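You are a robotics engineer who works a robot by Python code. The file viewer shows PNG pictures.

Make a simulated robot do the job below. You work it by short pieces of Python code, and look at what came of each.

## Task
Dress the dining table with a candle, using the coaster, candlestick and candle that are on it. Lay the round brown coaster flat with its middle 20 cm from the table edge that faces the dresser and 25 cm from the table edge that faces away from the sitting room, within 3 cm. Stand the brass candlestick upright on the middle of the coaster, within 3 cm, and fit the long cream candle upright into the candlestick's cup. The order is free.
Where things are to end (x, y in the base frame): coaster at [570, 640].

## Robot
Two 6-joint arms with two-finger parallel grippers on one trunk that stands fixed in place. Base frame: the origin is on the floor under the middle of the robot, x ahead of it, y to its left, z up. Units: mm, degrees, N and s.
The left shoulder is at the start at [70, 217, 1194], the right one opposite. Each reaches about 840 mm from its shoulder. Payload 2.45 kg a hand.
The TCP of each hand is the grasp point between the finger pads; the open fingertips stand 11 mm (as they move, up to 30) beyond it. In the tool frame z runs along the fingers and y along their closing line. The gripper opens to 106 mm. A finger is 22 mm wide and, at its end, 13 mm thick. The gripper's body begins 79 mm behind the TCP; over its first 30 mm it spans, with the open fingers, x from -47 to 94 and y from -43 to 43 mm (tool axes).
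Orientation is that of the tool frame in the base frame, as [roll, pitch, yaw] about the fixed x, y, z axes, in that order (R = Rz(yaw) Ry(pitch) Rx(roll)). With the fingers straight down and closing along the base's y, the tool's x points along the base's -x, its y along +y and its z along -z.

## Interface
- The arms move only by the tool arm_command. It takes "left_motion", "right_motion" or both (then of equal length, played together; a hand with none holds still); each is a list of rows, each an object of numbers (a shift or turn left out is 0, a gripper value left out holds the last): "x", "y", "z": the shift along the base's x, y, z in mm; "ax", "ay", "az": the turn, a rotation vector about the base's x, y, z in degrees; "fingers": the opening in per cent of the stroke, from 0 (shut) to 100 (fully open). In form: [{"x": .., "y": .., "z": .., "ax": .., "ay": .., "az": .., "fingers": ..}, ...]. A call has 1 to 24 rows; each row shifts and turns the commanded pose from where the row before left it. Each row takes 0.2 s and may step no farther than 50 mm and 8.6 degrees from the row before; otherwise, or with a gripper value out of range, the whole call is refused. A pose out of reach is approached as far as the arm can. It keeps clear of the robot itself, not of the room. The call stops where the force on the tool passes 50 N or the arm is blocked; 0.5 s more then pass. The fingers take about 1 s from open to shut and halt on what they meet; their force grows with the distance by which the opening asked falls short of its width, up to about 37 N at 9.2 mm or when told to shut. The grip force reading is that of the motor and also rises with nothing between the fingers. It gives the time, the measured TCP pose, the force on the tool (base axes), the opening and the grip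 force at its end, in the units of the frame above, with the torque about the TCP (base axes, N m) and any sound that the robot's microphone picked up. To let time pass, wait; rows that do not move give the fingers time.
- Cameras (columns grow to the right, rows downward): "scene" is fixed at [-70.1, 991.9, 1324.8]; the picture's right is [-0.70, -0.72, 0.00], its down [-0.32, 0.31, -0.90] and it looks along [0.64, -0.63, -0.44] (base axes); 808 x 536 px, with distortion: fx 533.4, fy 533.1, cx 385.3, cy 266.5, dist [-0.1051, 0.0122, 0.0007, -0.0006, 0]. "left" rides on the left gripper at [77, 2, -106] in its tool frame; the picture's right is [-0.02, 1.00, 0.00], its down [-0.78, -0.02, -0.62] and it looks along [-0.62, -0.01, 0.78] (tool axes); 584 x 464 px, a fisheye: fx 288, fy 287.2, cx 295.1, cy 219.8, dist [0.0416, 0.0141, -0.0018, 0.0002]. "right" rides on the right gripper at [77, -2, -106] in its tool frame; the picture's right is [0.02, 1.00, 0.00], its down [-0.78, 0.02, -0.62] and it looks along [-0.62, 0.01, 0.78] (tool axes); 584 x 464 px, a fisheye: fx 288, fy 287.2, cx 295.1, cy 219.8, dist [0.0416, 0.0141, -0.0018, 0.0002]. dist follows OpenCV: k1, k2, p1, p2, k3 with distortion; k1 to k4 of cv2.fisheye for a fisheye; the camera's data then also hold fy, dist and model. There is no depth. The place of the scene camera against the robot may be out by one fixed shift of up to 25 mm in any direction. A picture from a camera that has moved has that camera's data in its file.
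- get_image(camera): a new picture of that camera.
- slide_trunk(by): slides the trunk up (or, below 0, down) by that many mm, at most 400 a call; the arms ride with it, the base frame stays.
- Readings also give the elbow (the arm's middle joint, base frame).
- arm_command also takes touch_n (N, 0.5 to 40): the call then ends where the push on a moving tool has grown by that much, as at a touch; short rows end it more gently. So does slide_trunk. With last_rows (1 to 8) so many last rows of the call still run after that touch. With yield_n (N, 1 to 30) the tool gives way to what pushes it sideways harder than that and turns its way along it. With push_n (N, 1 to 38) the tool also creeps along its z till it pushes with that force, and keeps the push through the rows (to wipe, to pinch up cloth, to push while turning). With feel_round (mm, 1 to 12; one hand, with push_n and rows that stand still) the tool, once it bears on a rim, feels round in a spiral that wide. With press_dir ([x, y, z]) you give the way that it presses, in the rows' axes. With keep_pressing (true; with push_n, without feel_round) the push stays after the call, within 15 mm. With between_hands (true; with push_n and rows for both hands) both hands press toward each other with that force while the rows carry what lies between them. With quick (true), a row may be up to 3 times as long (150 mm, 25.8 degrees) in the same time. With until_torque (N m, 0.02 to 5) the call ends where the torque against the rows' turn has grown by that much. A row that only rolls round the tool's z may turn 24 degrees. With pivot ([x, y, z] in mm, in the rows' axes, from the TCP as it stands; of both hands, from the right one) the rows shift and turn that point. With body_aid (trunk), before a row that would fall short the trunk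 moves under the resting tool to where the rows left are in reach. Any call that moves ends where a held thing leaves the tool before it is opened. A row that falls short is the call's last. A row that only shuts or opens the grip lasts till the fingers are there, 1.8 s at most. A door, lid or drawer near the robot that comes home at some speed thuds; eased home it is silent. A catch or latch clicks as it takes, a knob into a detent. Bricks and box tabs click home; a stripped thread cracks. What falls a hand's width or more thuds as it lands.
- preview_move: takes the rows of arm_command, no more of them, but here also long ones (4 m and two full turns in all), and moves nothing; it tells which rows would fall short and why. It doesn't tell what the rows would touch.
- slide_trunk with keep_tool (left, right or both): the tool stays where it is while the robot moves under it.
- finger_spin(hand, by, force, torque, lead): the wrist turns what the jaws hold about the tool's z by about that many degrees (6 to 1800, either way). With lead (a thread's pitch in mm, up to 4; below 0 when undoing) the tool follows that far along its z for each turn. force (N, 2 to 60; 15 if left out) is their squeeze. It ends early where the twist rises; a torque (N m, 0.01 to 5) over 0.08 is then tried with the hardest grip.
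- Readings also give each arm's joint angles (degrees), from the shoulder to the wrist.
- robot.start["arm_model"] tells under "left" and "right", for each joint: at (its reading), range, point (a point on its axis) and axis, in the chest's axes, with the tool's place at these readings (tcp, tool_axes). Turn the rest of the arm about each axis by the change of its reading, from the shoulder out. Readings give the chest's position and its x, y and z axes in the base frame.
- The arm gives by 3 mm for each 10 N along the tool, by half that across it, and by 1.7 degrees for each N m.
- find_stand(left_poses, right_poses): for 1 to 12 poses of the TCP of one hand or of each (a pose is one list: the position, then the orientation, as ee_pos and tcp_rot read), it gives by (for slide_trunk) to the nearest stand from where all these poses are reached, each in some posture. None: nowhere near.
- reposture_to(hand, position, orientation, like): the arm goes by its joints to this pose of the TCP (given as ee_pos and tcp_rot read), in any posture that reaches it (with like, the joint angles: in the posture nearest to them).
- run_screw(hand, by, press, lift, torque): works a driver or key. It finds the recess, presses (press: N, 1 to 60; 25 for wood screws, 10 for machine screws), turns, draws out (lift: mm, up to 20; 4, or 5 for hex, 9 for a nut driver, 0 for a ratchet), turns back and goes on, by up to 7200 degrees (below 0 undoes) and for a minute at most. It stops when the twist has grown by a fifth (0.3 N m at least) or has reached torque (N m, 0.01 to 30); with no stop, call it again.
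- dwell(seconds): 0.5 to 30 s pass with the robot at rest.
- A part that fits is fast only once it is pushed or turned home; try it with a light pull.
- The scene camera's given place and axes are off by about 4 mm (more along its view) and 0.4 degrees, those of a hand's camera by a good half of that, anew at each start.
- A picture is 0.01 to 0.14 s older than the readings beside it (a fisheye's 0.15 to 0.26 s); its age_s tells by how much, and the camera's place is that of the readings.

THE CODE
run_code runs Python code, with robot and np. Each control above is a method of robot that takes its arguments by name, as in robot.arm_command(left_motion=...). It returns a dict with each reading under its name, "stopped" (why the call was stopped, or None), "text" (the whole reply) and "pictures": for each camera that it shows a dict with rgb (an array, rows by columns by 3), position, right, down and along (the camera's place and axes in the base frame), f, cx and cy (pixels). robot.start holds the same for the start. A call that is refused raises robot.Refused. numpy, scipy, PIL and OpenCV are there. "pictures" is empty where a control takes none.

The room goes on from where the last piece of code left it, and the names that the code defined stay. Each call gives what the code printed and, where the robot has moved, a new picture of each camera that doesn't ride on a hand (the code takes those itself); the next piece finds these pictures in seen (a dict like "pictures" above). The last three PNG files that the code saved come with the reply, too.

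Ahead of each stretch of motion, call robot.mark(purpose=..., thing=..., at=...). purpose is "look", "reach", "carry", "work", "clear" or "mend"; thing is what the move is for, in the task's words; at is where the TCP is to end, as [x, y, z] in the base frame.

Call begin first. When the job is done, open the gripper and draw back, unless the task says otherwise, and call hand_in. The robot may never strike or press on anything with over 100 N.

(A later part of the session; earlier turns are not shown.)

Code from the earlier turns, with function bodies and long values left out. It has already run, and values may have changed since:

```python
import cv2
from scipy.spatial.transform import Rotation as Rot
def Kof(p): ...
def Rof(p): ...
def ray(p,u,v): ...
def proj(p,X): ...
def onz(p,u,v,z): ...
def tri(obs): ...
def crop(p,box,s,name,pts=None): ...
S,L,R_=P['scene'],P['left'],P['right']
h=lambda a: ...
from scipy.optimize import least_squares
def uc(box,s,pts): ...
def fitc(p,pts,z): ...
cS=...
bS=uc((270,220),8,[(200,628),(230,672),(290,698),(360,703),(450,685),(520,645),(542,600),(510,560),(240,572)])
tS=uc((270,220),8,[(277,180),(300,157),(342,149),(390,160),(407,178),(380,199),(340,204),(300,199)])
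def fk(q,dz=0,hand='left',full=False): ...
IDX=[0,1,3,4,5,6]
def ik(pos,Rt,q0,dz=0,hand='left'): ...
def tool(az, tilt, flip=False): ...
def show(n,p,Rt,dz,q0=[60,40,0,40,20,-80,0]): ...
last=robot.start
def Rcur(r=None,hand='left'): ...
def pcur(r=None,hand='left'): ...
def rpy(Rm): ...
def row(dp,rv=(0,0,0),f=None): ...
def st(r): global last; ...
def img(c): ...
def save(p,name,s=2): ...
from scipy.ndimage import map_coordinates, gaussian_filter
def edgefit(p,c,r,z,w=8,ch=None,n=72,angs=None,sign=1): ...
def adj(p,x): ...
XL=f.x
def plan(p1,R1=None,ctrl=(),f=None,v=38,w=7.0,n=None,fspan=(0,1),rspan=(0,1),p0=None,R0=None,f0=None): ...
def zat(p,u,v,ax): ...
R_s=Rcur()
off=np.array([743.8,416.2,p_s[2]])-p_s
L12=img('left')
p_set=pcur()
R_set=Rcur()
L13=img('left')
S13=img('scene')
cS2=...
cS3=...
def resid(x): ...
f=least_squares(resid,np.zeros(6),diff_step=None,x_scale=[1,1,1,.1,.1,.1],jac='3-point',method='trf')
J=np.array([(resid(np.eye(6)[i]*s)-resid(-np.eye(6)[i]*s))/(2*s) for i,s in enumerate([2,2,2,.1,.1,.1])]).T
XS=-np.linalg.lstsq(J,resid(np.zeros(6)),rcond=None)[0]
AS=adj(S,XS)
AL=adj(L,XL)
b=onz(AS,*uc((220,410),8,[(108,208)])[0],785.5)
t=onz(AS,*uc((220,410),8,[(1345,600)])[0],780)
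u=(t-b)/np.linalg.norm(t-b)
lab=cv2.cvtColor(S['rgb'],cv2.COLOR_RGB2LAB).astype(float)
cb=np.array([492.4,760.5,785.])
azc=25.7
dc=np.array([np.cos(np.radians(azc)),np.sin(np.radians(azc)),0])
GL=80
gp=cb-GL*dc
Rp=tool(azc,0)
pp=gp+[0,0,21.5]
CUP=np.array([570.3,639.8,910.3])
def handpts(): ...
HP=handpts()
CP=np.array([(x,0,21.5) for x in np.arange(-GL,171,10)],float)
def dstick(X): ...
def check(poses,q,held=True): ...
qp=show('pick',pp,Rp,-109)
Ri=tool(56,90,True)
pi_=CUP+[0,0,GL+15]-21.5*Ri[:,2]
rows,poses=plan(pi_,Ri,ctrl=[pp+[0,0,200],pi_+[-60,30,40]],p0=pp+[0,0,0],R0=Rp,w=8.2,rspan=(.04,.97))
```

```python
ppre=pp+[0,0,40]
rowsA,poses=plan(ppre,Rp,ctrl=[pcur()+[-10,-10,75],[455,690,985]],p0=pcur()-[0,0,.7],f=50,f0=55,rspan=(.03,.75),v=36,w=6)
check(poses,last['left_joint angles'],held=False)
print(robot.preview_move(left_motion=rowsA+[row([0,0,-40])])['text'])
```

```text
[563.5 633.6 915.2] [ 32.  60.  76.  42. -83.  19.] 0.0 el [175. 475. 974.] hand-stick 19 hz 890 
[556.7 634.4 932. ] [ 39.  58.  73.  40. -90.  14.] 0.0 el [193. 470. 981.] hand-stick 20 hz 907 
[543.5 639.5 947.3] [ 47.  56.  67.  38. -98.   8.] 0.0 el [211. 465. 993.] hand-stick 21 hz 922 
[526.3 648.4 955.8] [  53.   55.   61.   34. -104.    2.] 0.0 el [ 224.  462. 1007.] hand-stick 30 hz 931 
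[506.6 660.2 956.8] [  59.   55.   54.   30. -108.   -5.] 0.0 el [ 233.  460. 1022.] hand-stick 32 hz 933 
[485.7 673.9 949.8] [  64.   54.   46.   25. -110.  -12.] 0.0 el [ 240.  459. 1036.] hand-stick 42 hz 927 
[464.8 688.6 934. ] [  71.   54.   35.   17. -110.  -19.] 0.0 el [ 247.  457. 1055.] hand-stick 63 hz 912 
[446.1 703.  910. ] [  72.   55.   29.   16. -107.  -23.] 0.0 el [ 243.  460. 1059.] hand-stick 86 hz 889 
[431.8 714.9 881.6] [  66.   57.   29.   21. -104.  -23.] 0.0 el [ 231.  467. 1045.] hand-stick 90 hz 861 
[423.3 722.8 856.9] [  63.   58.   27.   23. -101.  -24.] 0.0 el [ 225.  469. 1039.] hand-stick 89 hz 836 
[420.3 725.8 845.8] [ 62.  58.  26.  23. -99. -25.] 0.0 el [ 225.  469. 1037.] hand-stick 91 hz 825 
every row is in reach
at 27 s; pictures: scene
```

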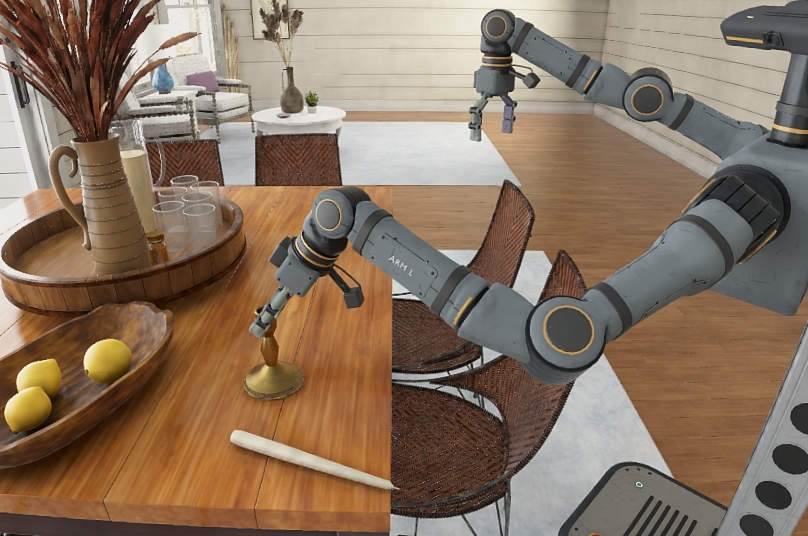

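```python
robot.mark(purpose='clear',thing='brass candlestick',at=pcur().round().tolist())
st(robot.arm_command(left_motion=[row([0,0,-.7]),row([0,0,0],f=55)]))
if last['stopped'] is None and last['left_width']>50:
    robot.mark(purpose='reach',thing='long cream candle',at=pp.round().tolist())
    st(robot.arm_command(left_motion=rowsA))
L14=img('left'); save(L14,'a.png'); S14=img('scene'); crop(S14,(200,240,410,510),4,'b.png'); R14=img('right'); save(R14,'c.png')
```

```text
stopped None t 28.2 pos [565.3, 635.4, 904.6] rot [-179.8, 35.0, -145.8] F [0.0, -0.3, -0.5] T [0.02, 0.01, 0.01] w 58.2 g 0.1 q [28.5, 61.4, 0.0, 77.8, 43.5, -79.2, 21.3]
  > left joints allow a turn about the tool's z of: [190.0, -150.0]
stopped None t 31.7 pos [421.4, 726.3, 846.2] rot [180.0, -0.1, -154.7] F [0.8, -0.2, 0.3] T [0.03, -0.03, 0.0] w 52.1 g 0.0 q [59.3, 58.5, 0.0, 28.6, 26.3, -100.0, -24.1]
  > left joints allow a turn about the tool's z of: [140.0, -190.0]
at 32 s; pictures: scene, a.png, b.png, c.png
```

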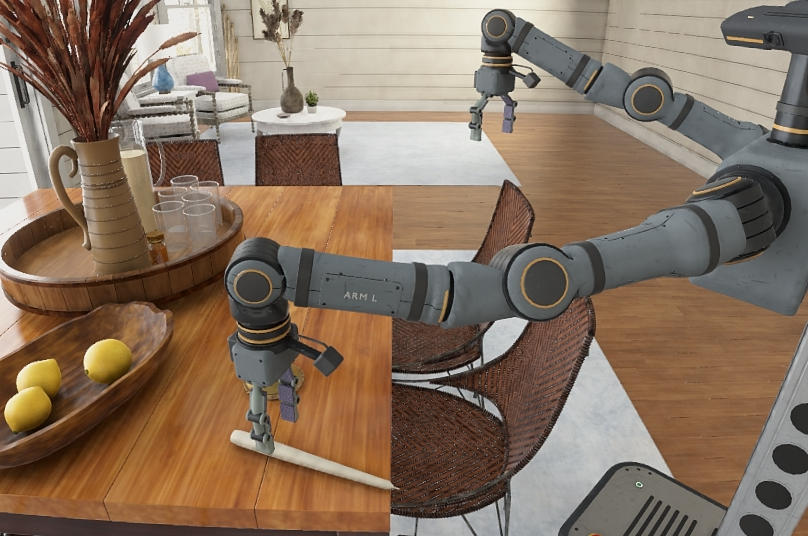

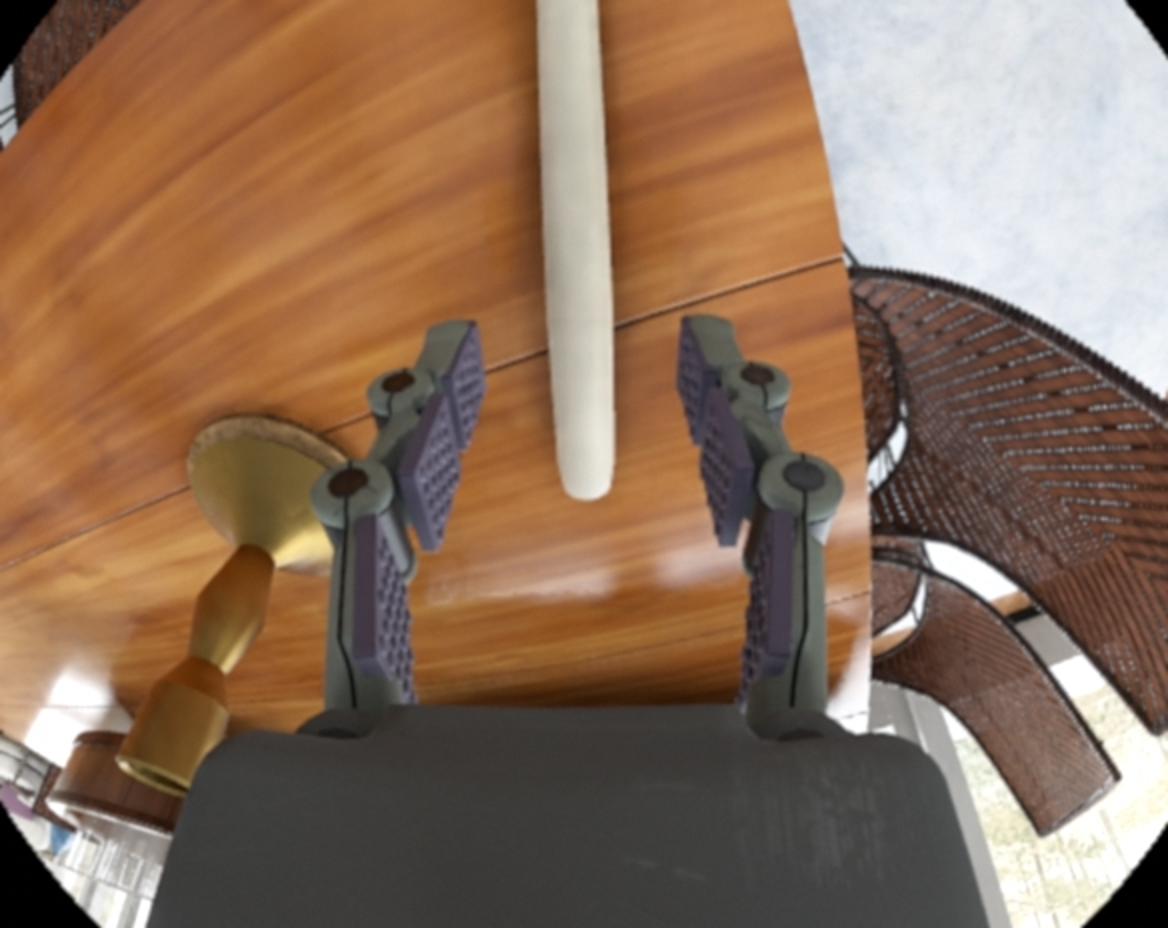

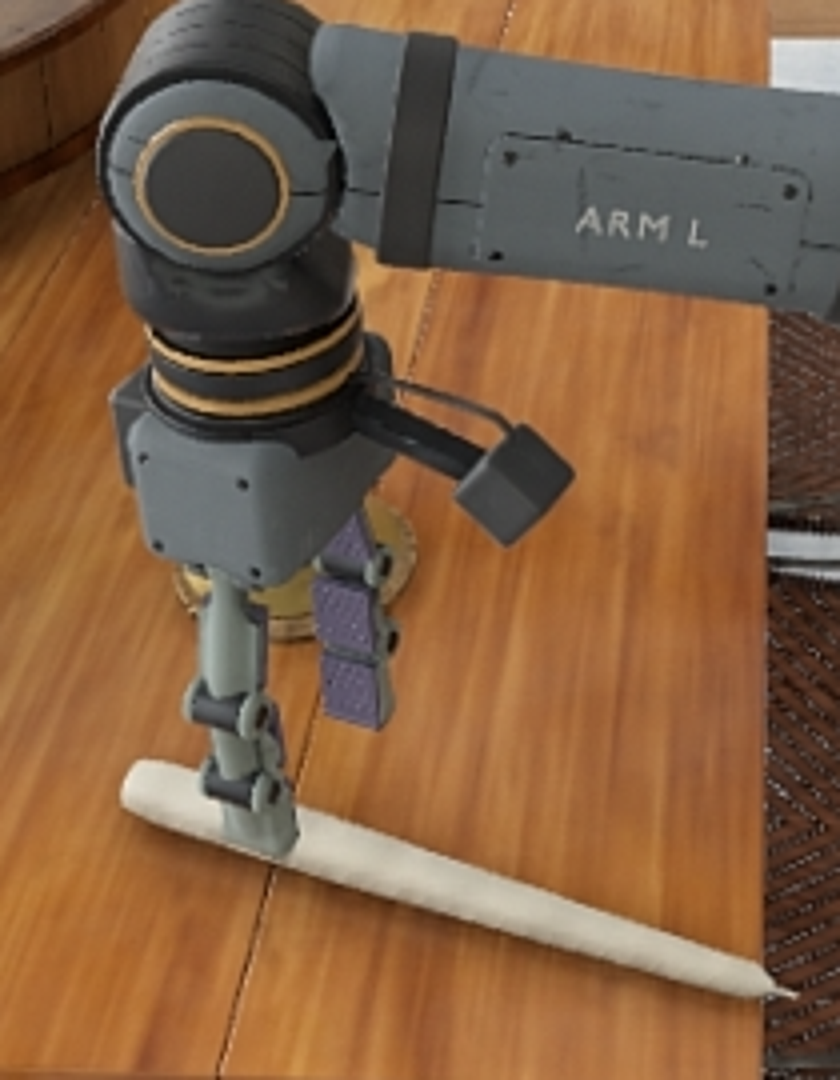

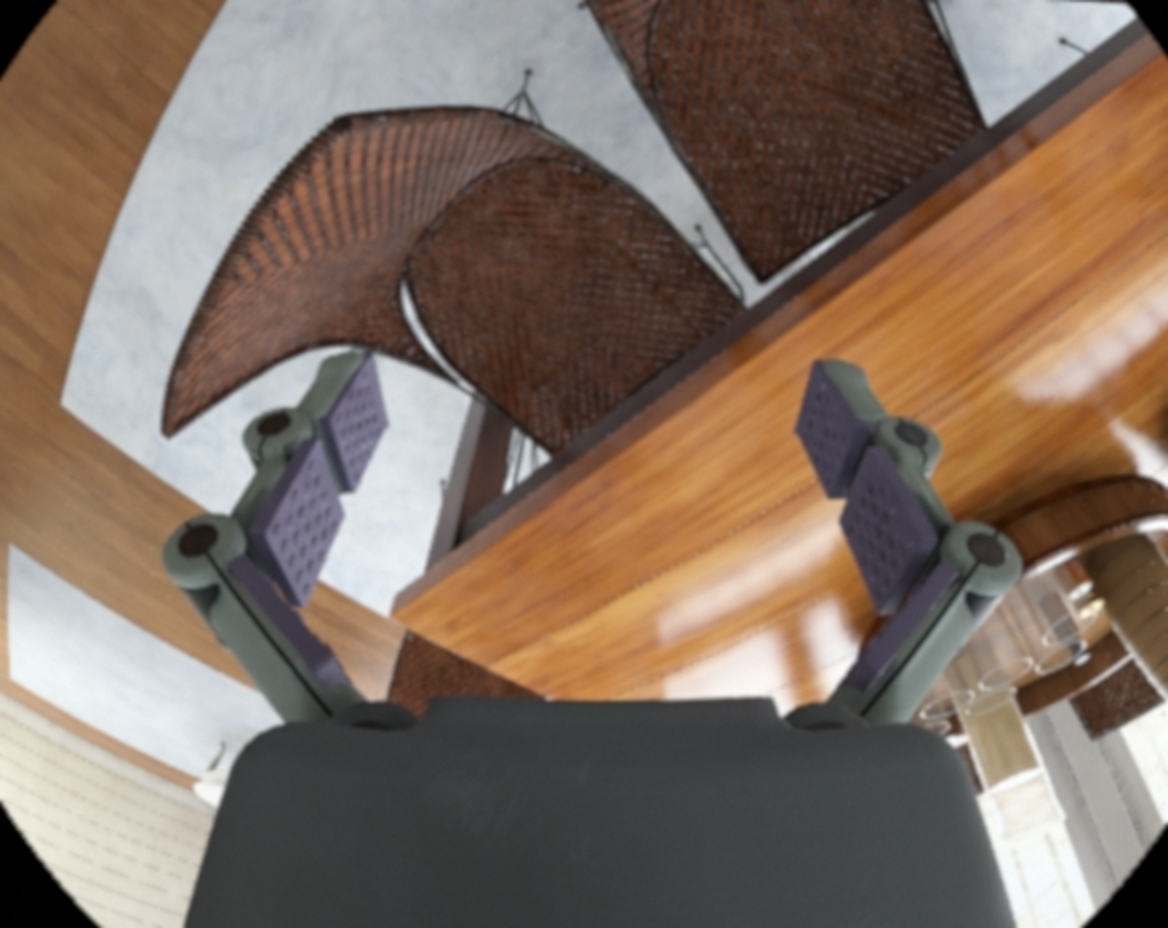

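```python
A14=adj(L14,XL)
cl=np.array([onz(A14,h(a),h(b),z) for a,b,z in [(567.5,5,782),(575.5,200,783.5),(581,340,784.5),(585.5,460,785)]])
print((cl-pcur())@Rcur()); az_=np.degrees(np.arctan2(*(cl[-1]-cl[0])[1::-1])); print(az_)
dc=np.array([np.cos(np.radians(az_)),np.sin(np.radians(az_)),0]); m=cl.mean(0); g2=m+dc*((gp-m)@dc); pp=np.array([g2[0],g2[1],805.8]); print(pp)
Rp=tool(az_,0)
rows,_=plan(pp,Rp,f=34,v=16)
st(robot.arm_command(left_motion=rows+[row([0,0,0],f=24),row([0,0,0],f=11.5),row([0,0,0],f=11.5)]))
L15=img('left'); save(L15,'a.png'); S15=img('scene'); crop(S15,(200,340,410,510),6,'b.png')
```

```text
[[ 85.8  -1.7  64.3]
 [ 30.9  -1.1  62.8]
 [-15.3  -0.7  61.7]
 [-66.1  -0.5  61.1]]
25.74017600248296
[420.7 724.9 805.8]
stopped None t 34.4 pos [419.2, 725.3, 804.8] rot [-180.0, 0.0, -154.0] F [0.6, -0.8, 0.5] T [0.01, -0.04, 0.01] w 19.2 g 24.1 q [53.2, 58.2, 0.0, 28.1, 30.8, -95.4, -23.0]
  > left joints allow a turn about the tool's z of: [150.0, -190.0]
at 34 s; pictures: scene, a.png, b.png
```

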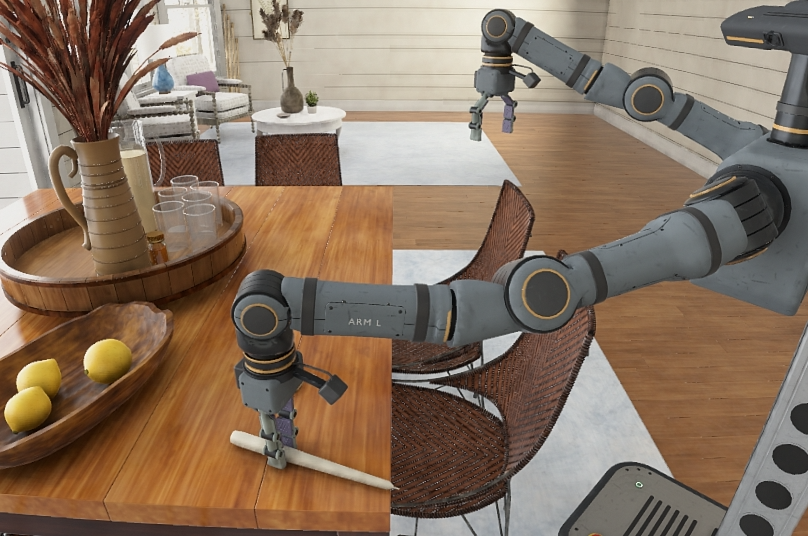

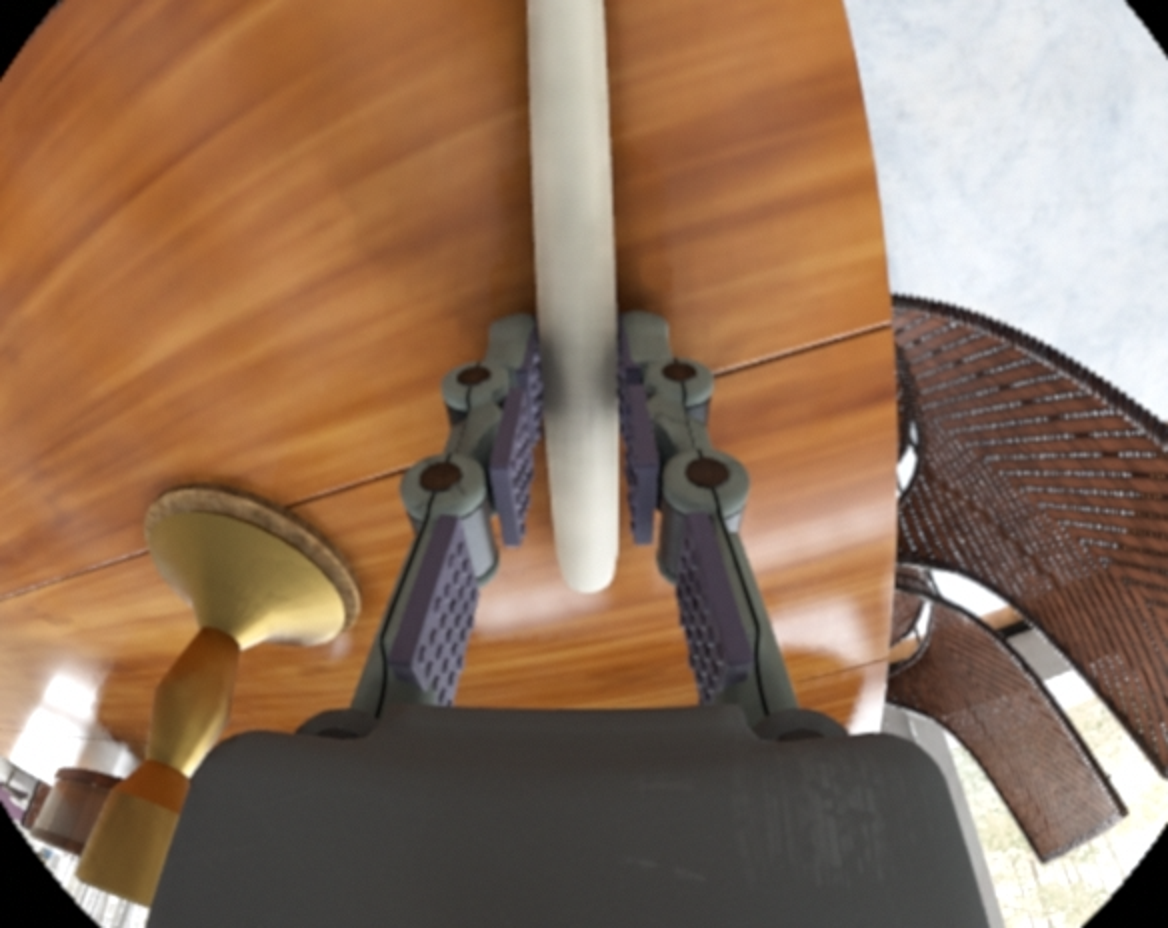

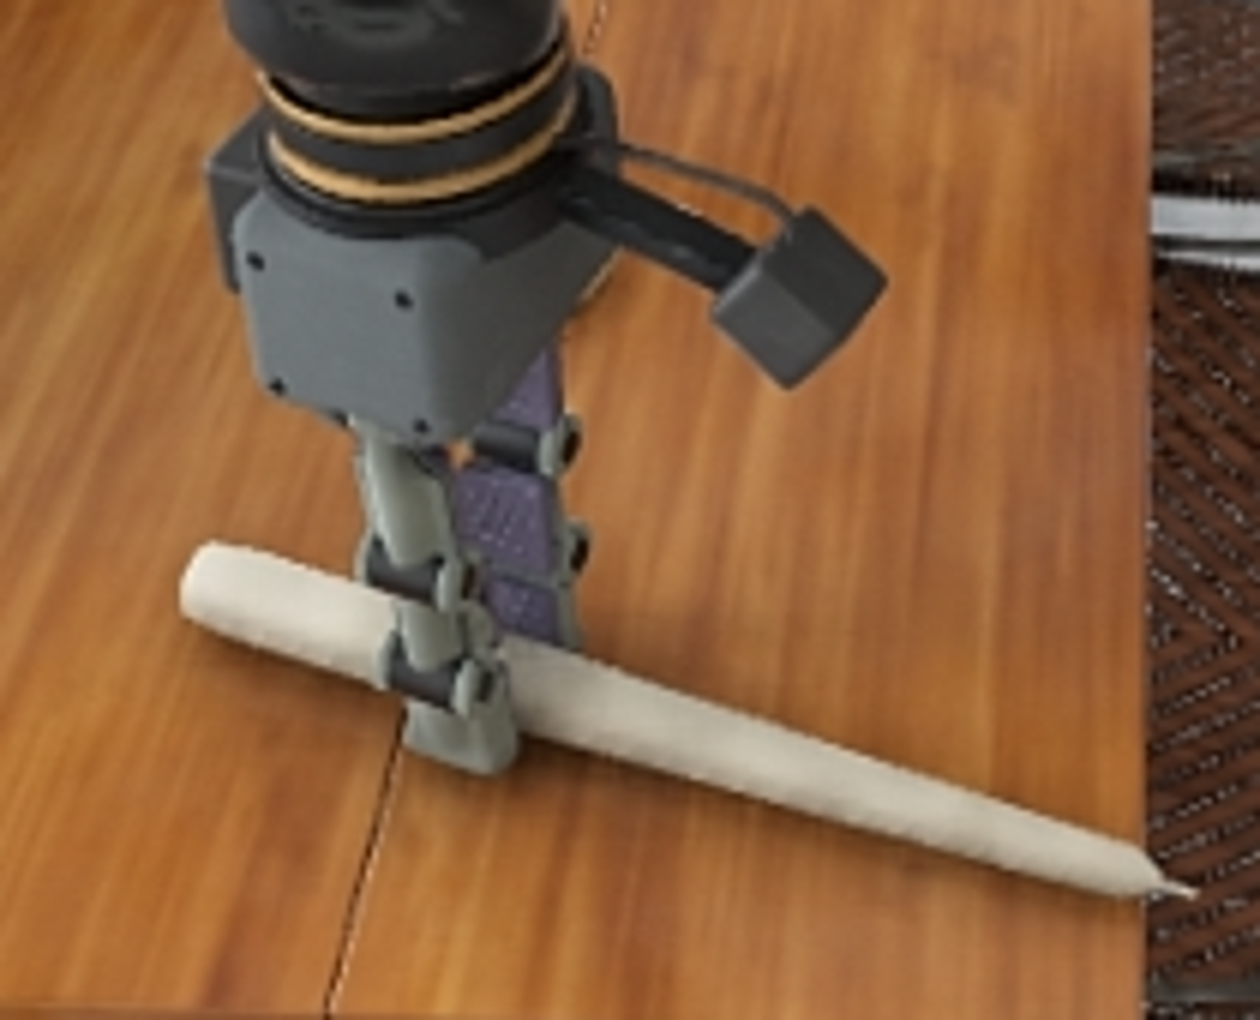

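```python
FT=np.array([-80.5,0,19.5])
Ri=tool(56,91.3,True); pi_=CUP+[0,0,20]-Ri@FT
rows,poses=plan(pi_,Ri,ctrl=[pcur()+[0,0,195],pi_+[-65,35,45]],w=8.1,rspan=(.04,.97))
for r_ in rows: r_['fingers']=8.0
print(len(rows)); check(poses[::2],last['left_joint angles'])
pv=robot.preview_move(left_motion=rows[:23]+[row([0,0,-55])] if len(rows)<24 else rows)['text']; print(pv)
if 'every row is in reach' in pv:
    robot.mark(purpose='carry',thing='long cream candle',at=(pi_-[0,0,45]).round().tolist())
    st(robot.arm_command(left_motion=rows))
    L16=img('left'); save(L16,'a.png'); S16=img('scene'); crop(S16,(190,110,350,410),4,'b.png'); crop(L16,(250,260,340,360),10,'c.png')
```

```text
23
[419.3 725.2 817.6] [ 59.  57.  25.  26. -96. -24.] 0.0 el [ 223.  468. 1027.] hand-stick 90 hz 797 cand-stick 127 cz 796 c-arm 238
[421.8 723.  863.8] [  56.   57.   37.   20. -104.  -28.] 0.0 el [ 221.  467. 1019.] hand-stick 76 hz 837 cand-stick 116 cz 839 c-arm 227
[427.5 717.9 905.5] [  55.   55.   48.   10. -110.  -37.] 0.0 el [ 227.  461. 1009.] hand-stick 75 hz 873 cand-stick 101 cz 874 c-arm 220
[436.  710.5 940.6] [  53.   52.   57.   -1. -112.  -48.] 0.0 el [233. 453. 998.] hand-stick 83 hz 903 cand-stick 84 cz 902 c-arm 221
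[447.  701.1 969.4] [  50.   50.   66.  -10. -112.  -59.] 0.0 el [235. 445. 982.] hand-stick 95 hz 929 cand-stick 68 cz 922 c-arm 224
[460.2 690.3 992. ] [  45.   48.   74.  -18. -110.  -70.] 0.0 el [233. 439. 965.] hand-stick 105 hz 951 cand-stick 58 cz 936 c-arm 229
[ 475.   678.5 1008.6] [  40.   47.   82.  -23. -105.  -80.] 0.0 el [223. 435. 948.] hand-stick 112 hz 969 cand-stick 51 cz 945 c-arm 234
[ 491.2  666.1 1019.4] [ 34.  47.  89. -26. -99. -89.] 0.0 el [207. 436. 933.] hand-stick 113 hz 979 cand-stick 46 cz 949 c-arm 238
[ 508.4  653.6 1024.5] [ 27.  49.  95. -26. -91. -96.] 0.0 el [184. 443. 924.] hand-stick 112 hz 973 cand-stick 41 cz 949 c-arm 239
[ 526.1  641.5 1024.2] [  19.   53.   99.  -25.  -83. -100.] 0.0 el [156. 456. 926.] hand-stick 106 hz 967 cand-stick 35 cz 945 c-arm 239
[ 544.1  630.2 1018.5] [  10.   60.  102.  -22.  -73. -102.] 0.0 el [127. 474. 942.] hand-stick 97 hz 960 cand-stick 28 cz 939 c-arm 239
[ 558.4  622.1 1010.3] [   8.   60.  102.  -24.  -67. -105.] 0.0 el [122. 474. 940.] hand-stick 89 hz 949 cand-stick 21 cz 931 c-arm 239
every row is in reach
stopped None t 40.2 pos [557.3, 623.0, 1009.6] rot [-12.5, -88.9, -111.4] F [-0.4, 0.0, -0.9] T [0.02, 0.03, 0.0] w 19.2 g 37.1 q [7.1, 60.9, 0.0, 102.7, -23.0, -67.8, -103.8]
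  > left joints allow a turn about the tool's z of: [60.0, -270.0]
at 40 s; pictures: scene, a.png, b.png, c.png
```

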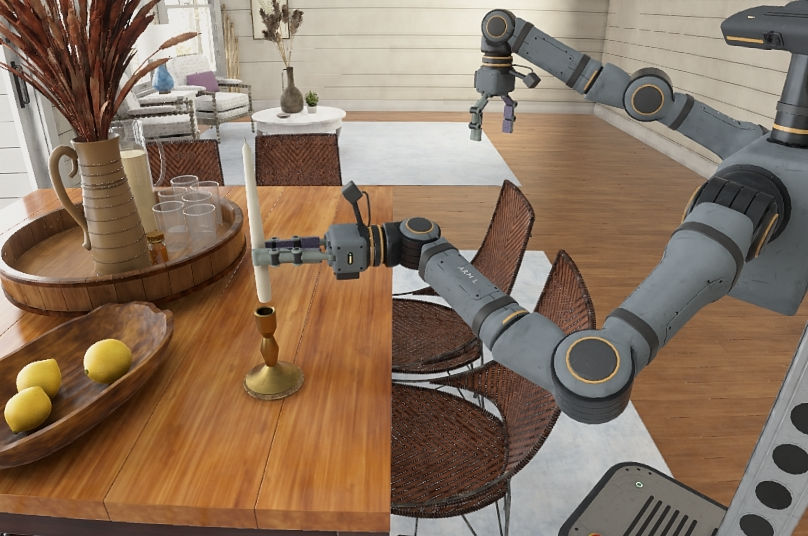

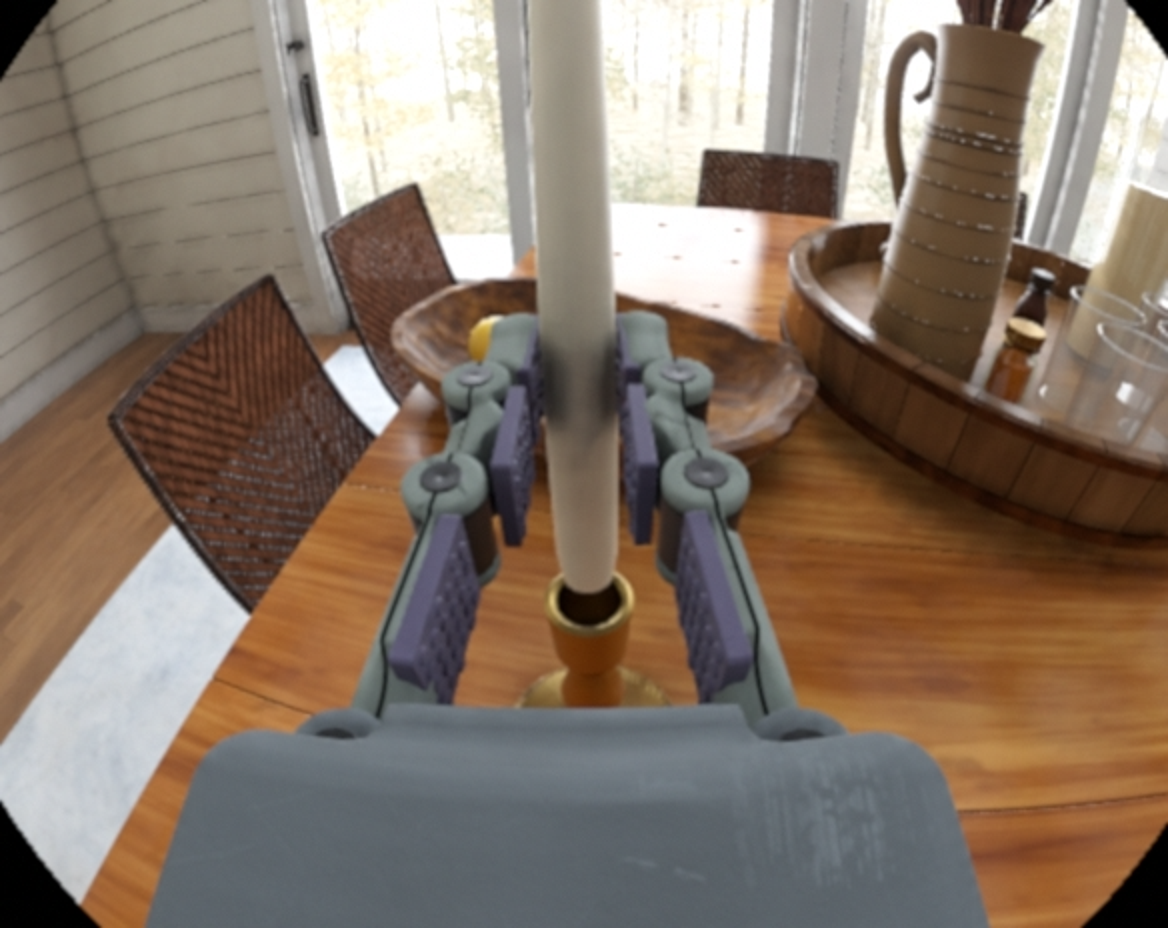

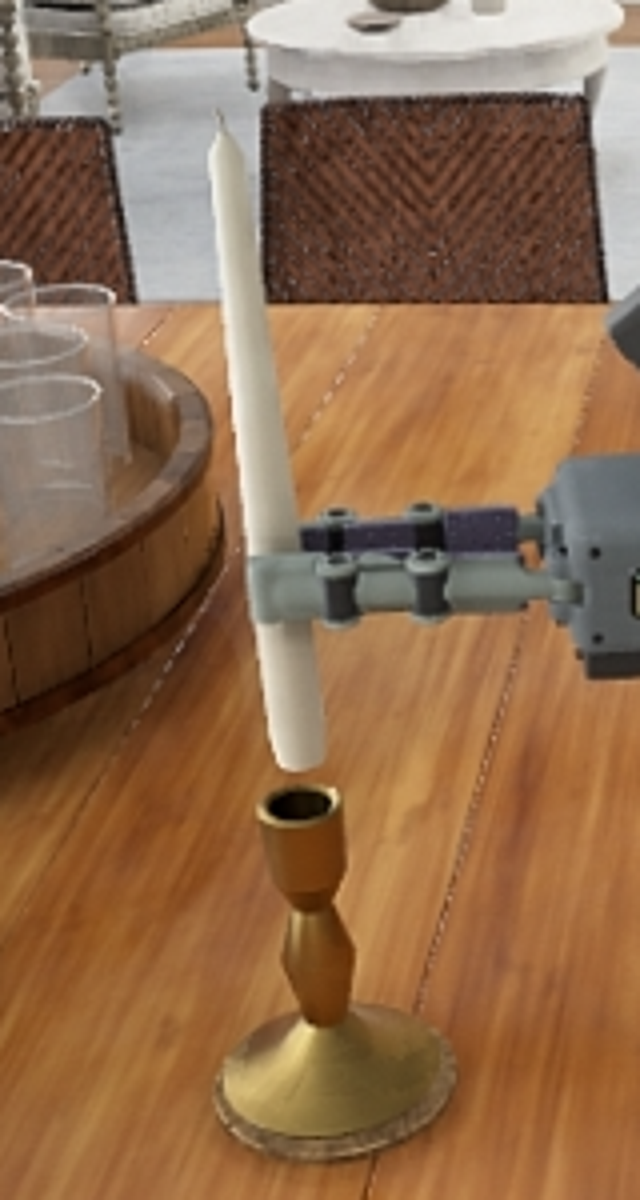

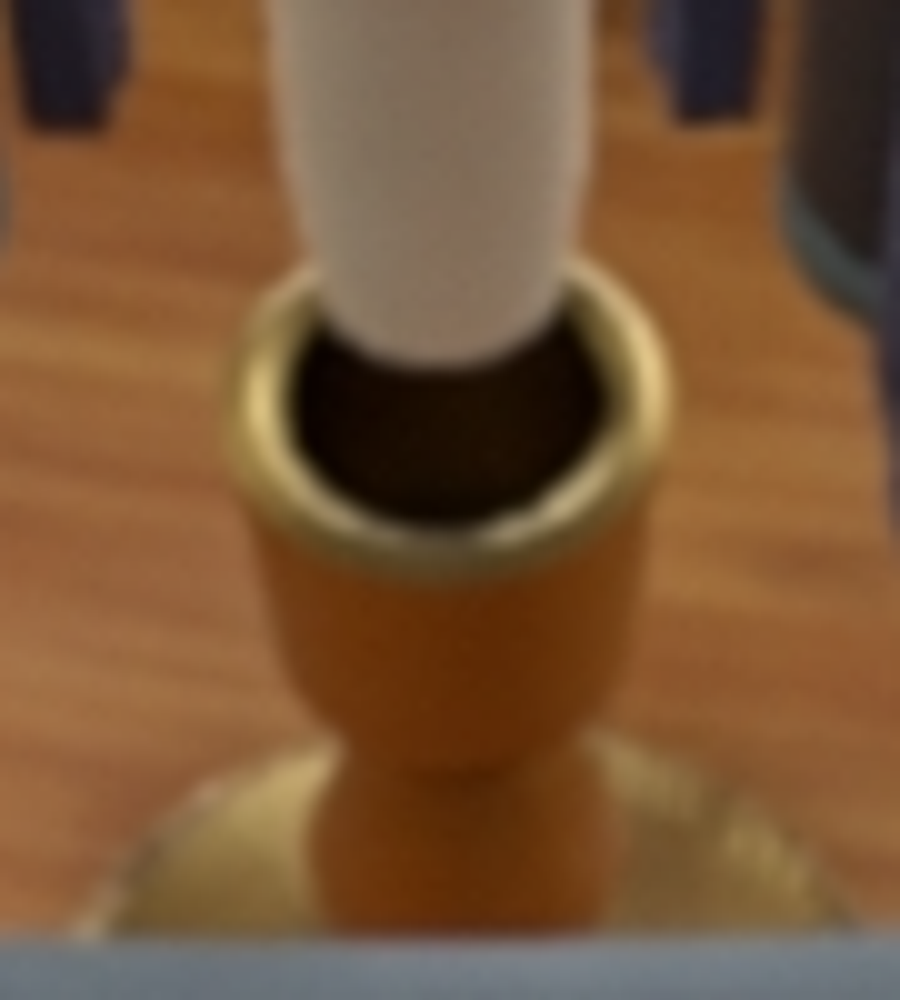

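```python
L16=img('left'); S16=img('scene'); A16=adj(L16,XL); B16=adj(S16,XS)
def centre(p,z,w=17,ax=CUP):
    lab=cv2.cvtColor(p['rgb'],cv2.COLOR_RGB2LAB).astype(float); ch=p['rgb'][...,2].astype(float)
    c=np.array([ax[0],ax[1],z]); n=np.cross([0,0,1],c-p['position']); n/=np.linalg.norm(n); rr=np.linspace(-w,w,341); uv=proj(p,c+rr[:,None]*n)
    g=np.abs(np.gradient(gaussian_filter(map_coordinates(ch,[uv[:,1],uv[:,0]],order=3),4)))
    a=rr[:130][np.argmax(g[:130])]; b=rr[210:][np.argmax(g[210:])]; return round((a+b)/2,1),round(b-a,1),n
for z in (936,942,950,960,970,1040,1060,1080,1150): print(z,centre(B16,z),centre(A16,z,w=13) if z<1090 else '')
print('cup in hand cam',zat(A16,*uc((250,260),10,[(450,408)])[0],CUP[:2]))
rim=uc((250,260),10,[(225,410),(260,510),(340,567),(450,585),(560,555),(640,490),(675,395),(640,300),(265,300)])
print(fitc(A16,rim,909.5))
crop(S16,(245,280,285,330),22,'a.png',proj(B16,[[CUP[0],CUP[1],z] for z in np.arange(910,970,5)]))
```

```text
936 (np.float64(-2.0), np.float64(19.7), array([ 0.5,  0.9, -0. ])) (np.float64(0.1), np.float64(19.3), array([-0.8,  0.5,  0. ]))
942 (np.float64(-1.9), np.float64(21.0), array([ 0.5,  0.9, -0. ])) (np.float64(0.1), np.float64(20.5), array([-0.8,  0.5,  0. ]))
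950 (np.float64(-2.0), np.float64(21.2), array([ 0.5,  0.9, -0. ])) (np.float64(0.2), np.float64(20.6), array([-0.8,  0.5,  0. ]))
960 (np.float64(-1.5), np.float64(20.9), array([ 0.5,  0.9, -0. ])) (np.float64(0.2), np.float64(20.6), array([-0.8,  0.5,  0. ]))
970 (np.float64(-2.4), np.float64(23.3), array([ 0.5,  0.9, -0. ])) (np.float64(0.2), np.float64(20.6), array([-0.8,  0.5,  0. ]))
1040 (np.float64(-1.5), np.float64(19.2), array([ 0.5,  0.9, -0. ])) (np.float64(0.8), np.float64(17.7), array([-0.8,  0.5,  0. ]))
1060 (np.float64(-1.2), np.float64(18.5), array([ 0.5,  0.9, -0. ])) (np.float64(0.7), np.float64(15.2), array([-0.8,  0.5,  0. ]))
1080 (np.float64(-1.9), np.float64(18.2), array([ 0.5,  0.9, -0. ])) (np.float64(1.7), np.float64(16.1), array([-0.8,  0.5,  0. ]))
1150 (np.float64(-1.8), np.float64(16.3), array([ 0.5,  0.9, -0. ])) 
cup in hand cam (np.float64(914.0), -0.2)
(array([572.8, 643.7]), np.float64(33.9), np.float64(0.3))
at 40 s; pictures: a.png
```

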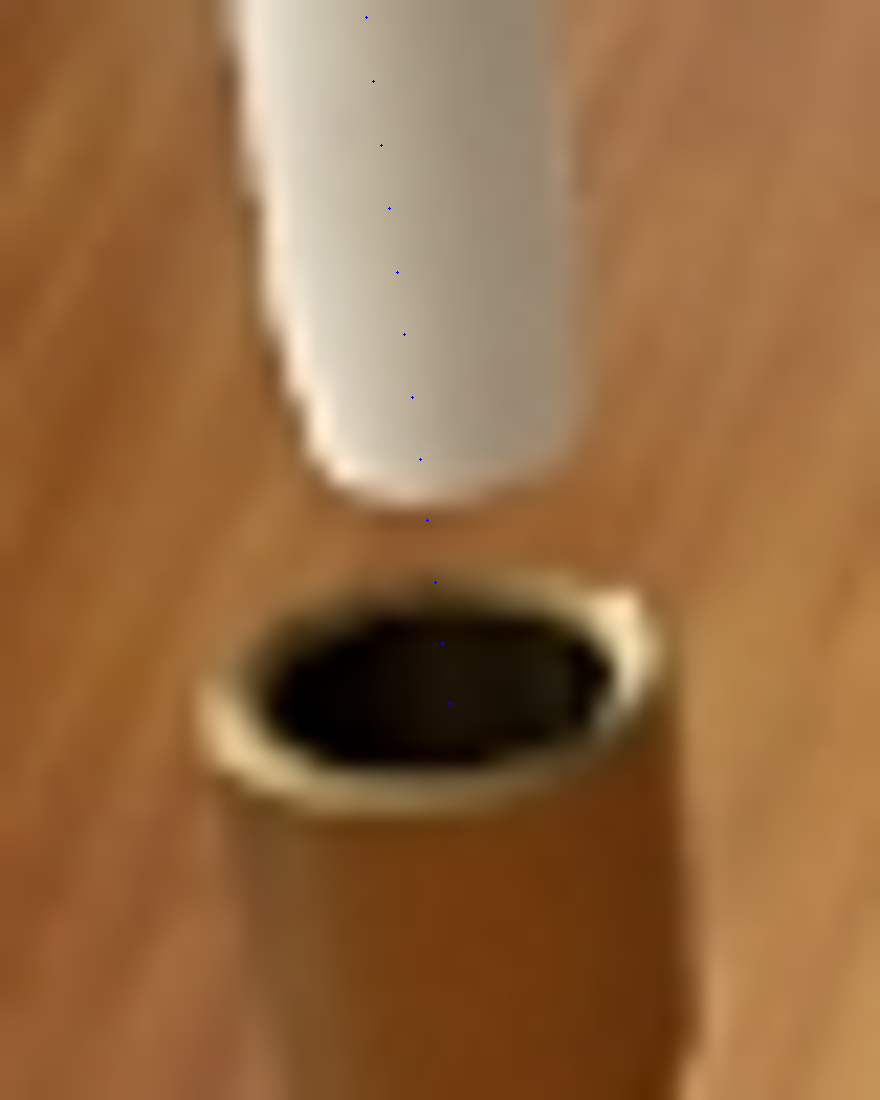

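```python
robot.mark(purpose='work',thing='long cream candle',at=(pcur()+[1.8,2.5,-46]).round().tolist())
rows=[row([1.1,1.5,-3.5]),row([.7,1.0,-4.5])]+[row([0,0,-4.5]) for i in range(6)]+[row([0,0,-2.5]) for i in range(9)]
st(robot.arm_command(left_motion=rows,touch_n=4))
print('foot',pcur()+Rcur()@FT)
L17=img('left'); S17=img('scene'); crop(S17,(190,110,350,410),4,'b.png'); crop(L17,(240,220,350,360),8,'c.png')
```

```text
stopped stopped in row 16 (left hand): the force on the tool changed by as much as was asked; the commanded pose now lies on the row's line, as far along as the tool got t 43.9 pos [557.6, 624.4, 963.2] rot [-12.5, -88.7, -111.4] F [0.4, 0.3, 1.1] T [0.04, 0.01, 0.04] w 19.2 g 36.8 q [5.0, 54.8, 0.0, 99.0, -30.8, -63.7, -100.8]
  > left joints allow a turn about the tool's z of: [70.0, -270.0]
  > stopped in row 16 (left hand): the force on the tool changed by as much as was asked; the commanded pose now lies on the row's line, as far along as the tool got
foot [569.1 642.3 883.2]
at 44 s; pictures: scene, b.png, c.png
```

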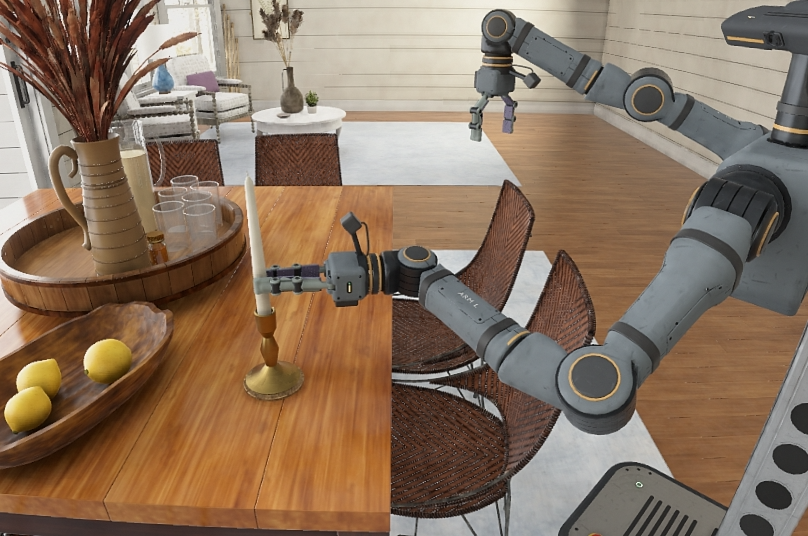

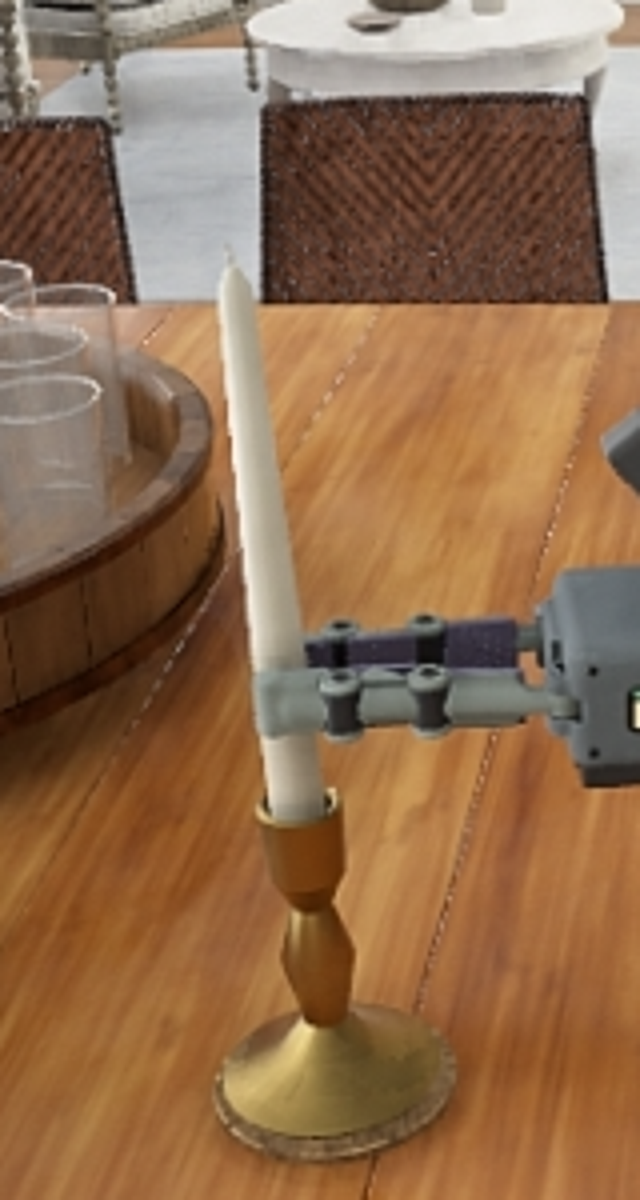

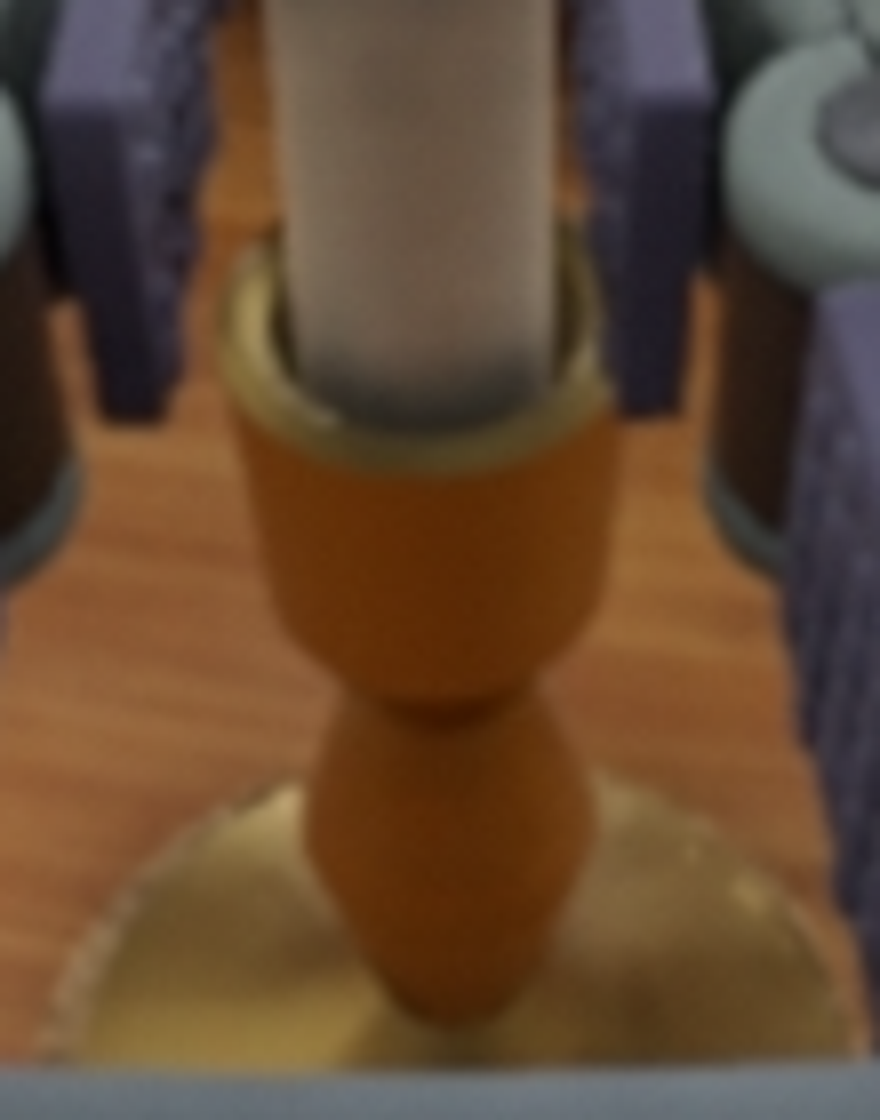

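```python
z0=pcur()[2]
st(robot.arm_command(left_motion=[row([0,0,-1.0]) for i in range(5)],touch_n=10))
print(pcur()[2]-z0)
L18=img('left'); S18=img('scene'); crop(S18,(190,110,350,410),4,'b.png'); crop(L18,(240,220,350,360),8,'c.png')
print(L17['position'],L18['position'])
d=Rcur()[:,2].copy(); d[2]=0; d/=np.linalg.norm(d)
pend=pcur()-d*85+[22,-18,25]
rowsB,poses=plan(pend,Rot.from_euler('z',10,degrees=True).as_matrix()@Rcur(),ctrl=[pcur()-d*60],v=26,rspan=(.1,1))
check(poses,last['left_joint angles'],held=False)
print(robot.preview_move(left_motion=rowsB)['text'])
```

```text
stopped None t 45.2 pos [557.4, 623.9, 962.8] rot [-7.3, -88.2, -116.7] F [-1.0, -0.4, 8.5] T [0.1, -0.06, 0.06] w 19.2 g 36.8 q [5.1, 54.2, 0.0, 98.5, -31.9, -63.1, -100.4]
  > left joints allow a turn about the tool's z of: [70.0, -270.0]
-0.40000000000009095
[ 501.9  534.7 1038.6] [ 500.6  532.2 1037.3]
[553.  617.1 962.9] [   4.   55.  101.  -31.  -65. -100.] 0.0 el [111. 462. 917.] hand-stick 43 hz 900 
[543.9 601.1 964.2] [   3.   54.  104.  -32.  -69. -102.] 0.0 el [109. 458. 911.] hand-stick 48 hz 901 
[535.2 580.1 968.2] [   4.   49.  107.  -36.  -74. -106.] 0.0 el [114. 443. 894.] hand-stick 61 hz 905 
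[530.7 558.8 975.4] [   7.   43.  109.  -41.  -77. -112.] 0.0 el [127. 419. 871.] hand-stick 79 hz 912 
[530.8 542.3 983.6] [  11.   36.  110.  -46.  -78. -117.] 0.0 el [143. 394. 855.] hand-stick 94 hz 920 
[531.9 535.4 987.8] [  12.   34.  110.  -48.  -79. -119.] 0.0 el [152. 382. 849.] hand-stick 100 hz 925 
every row is in reach
at 45 s; pictures: scene, b.png, c.png
```

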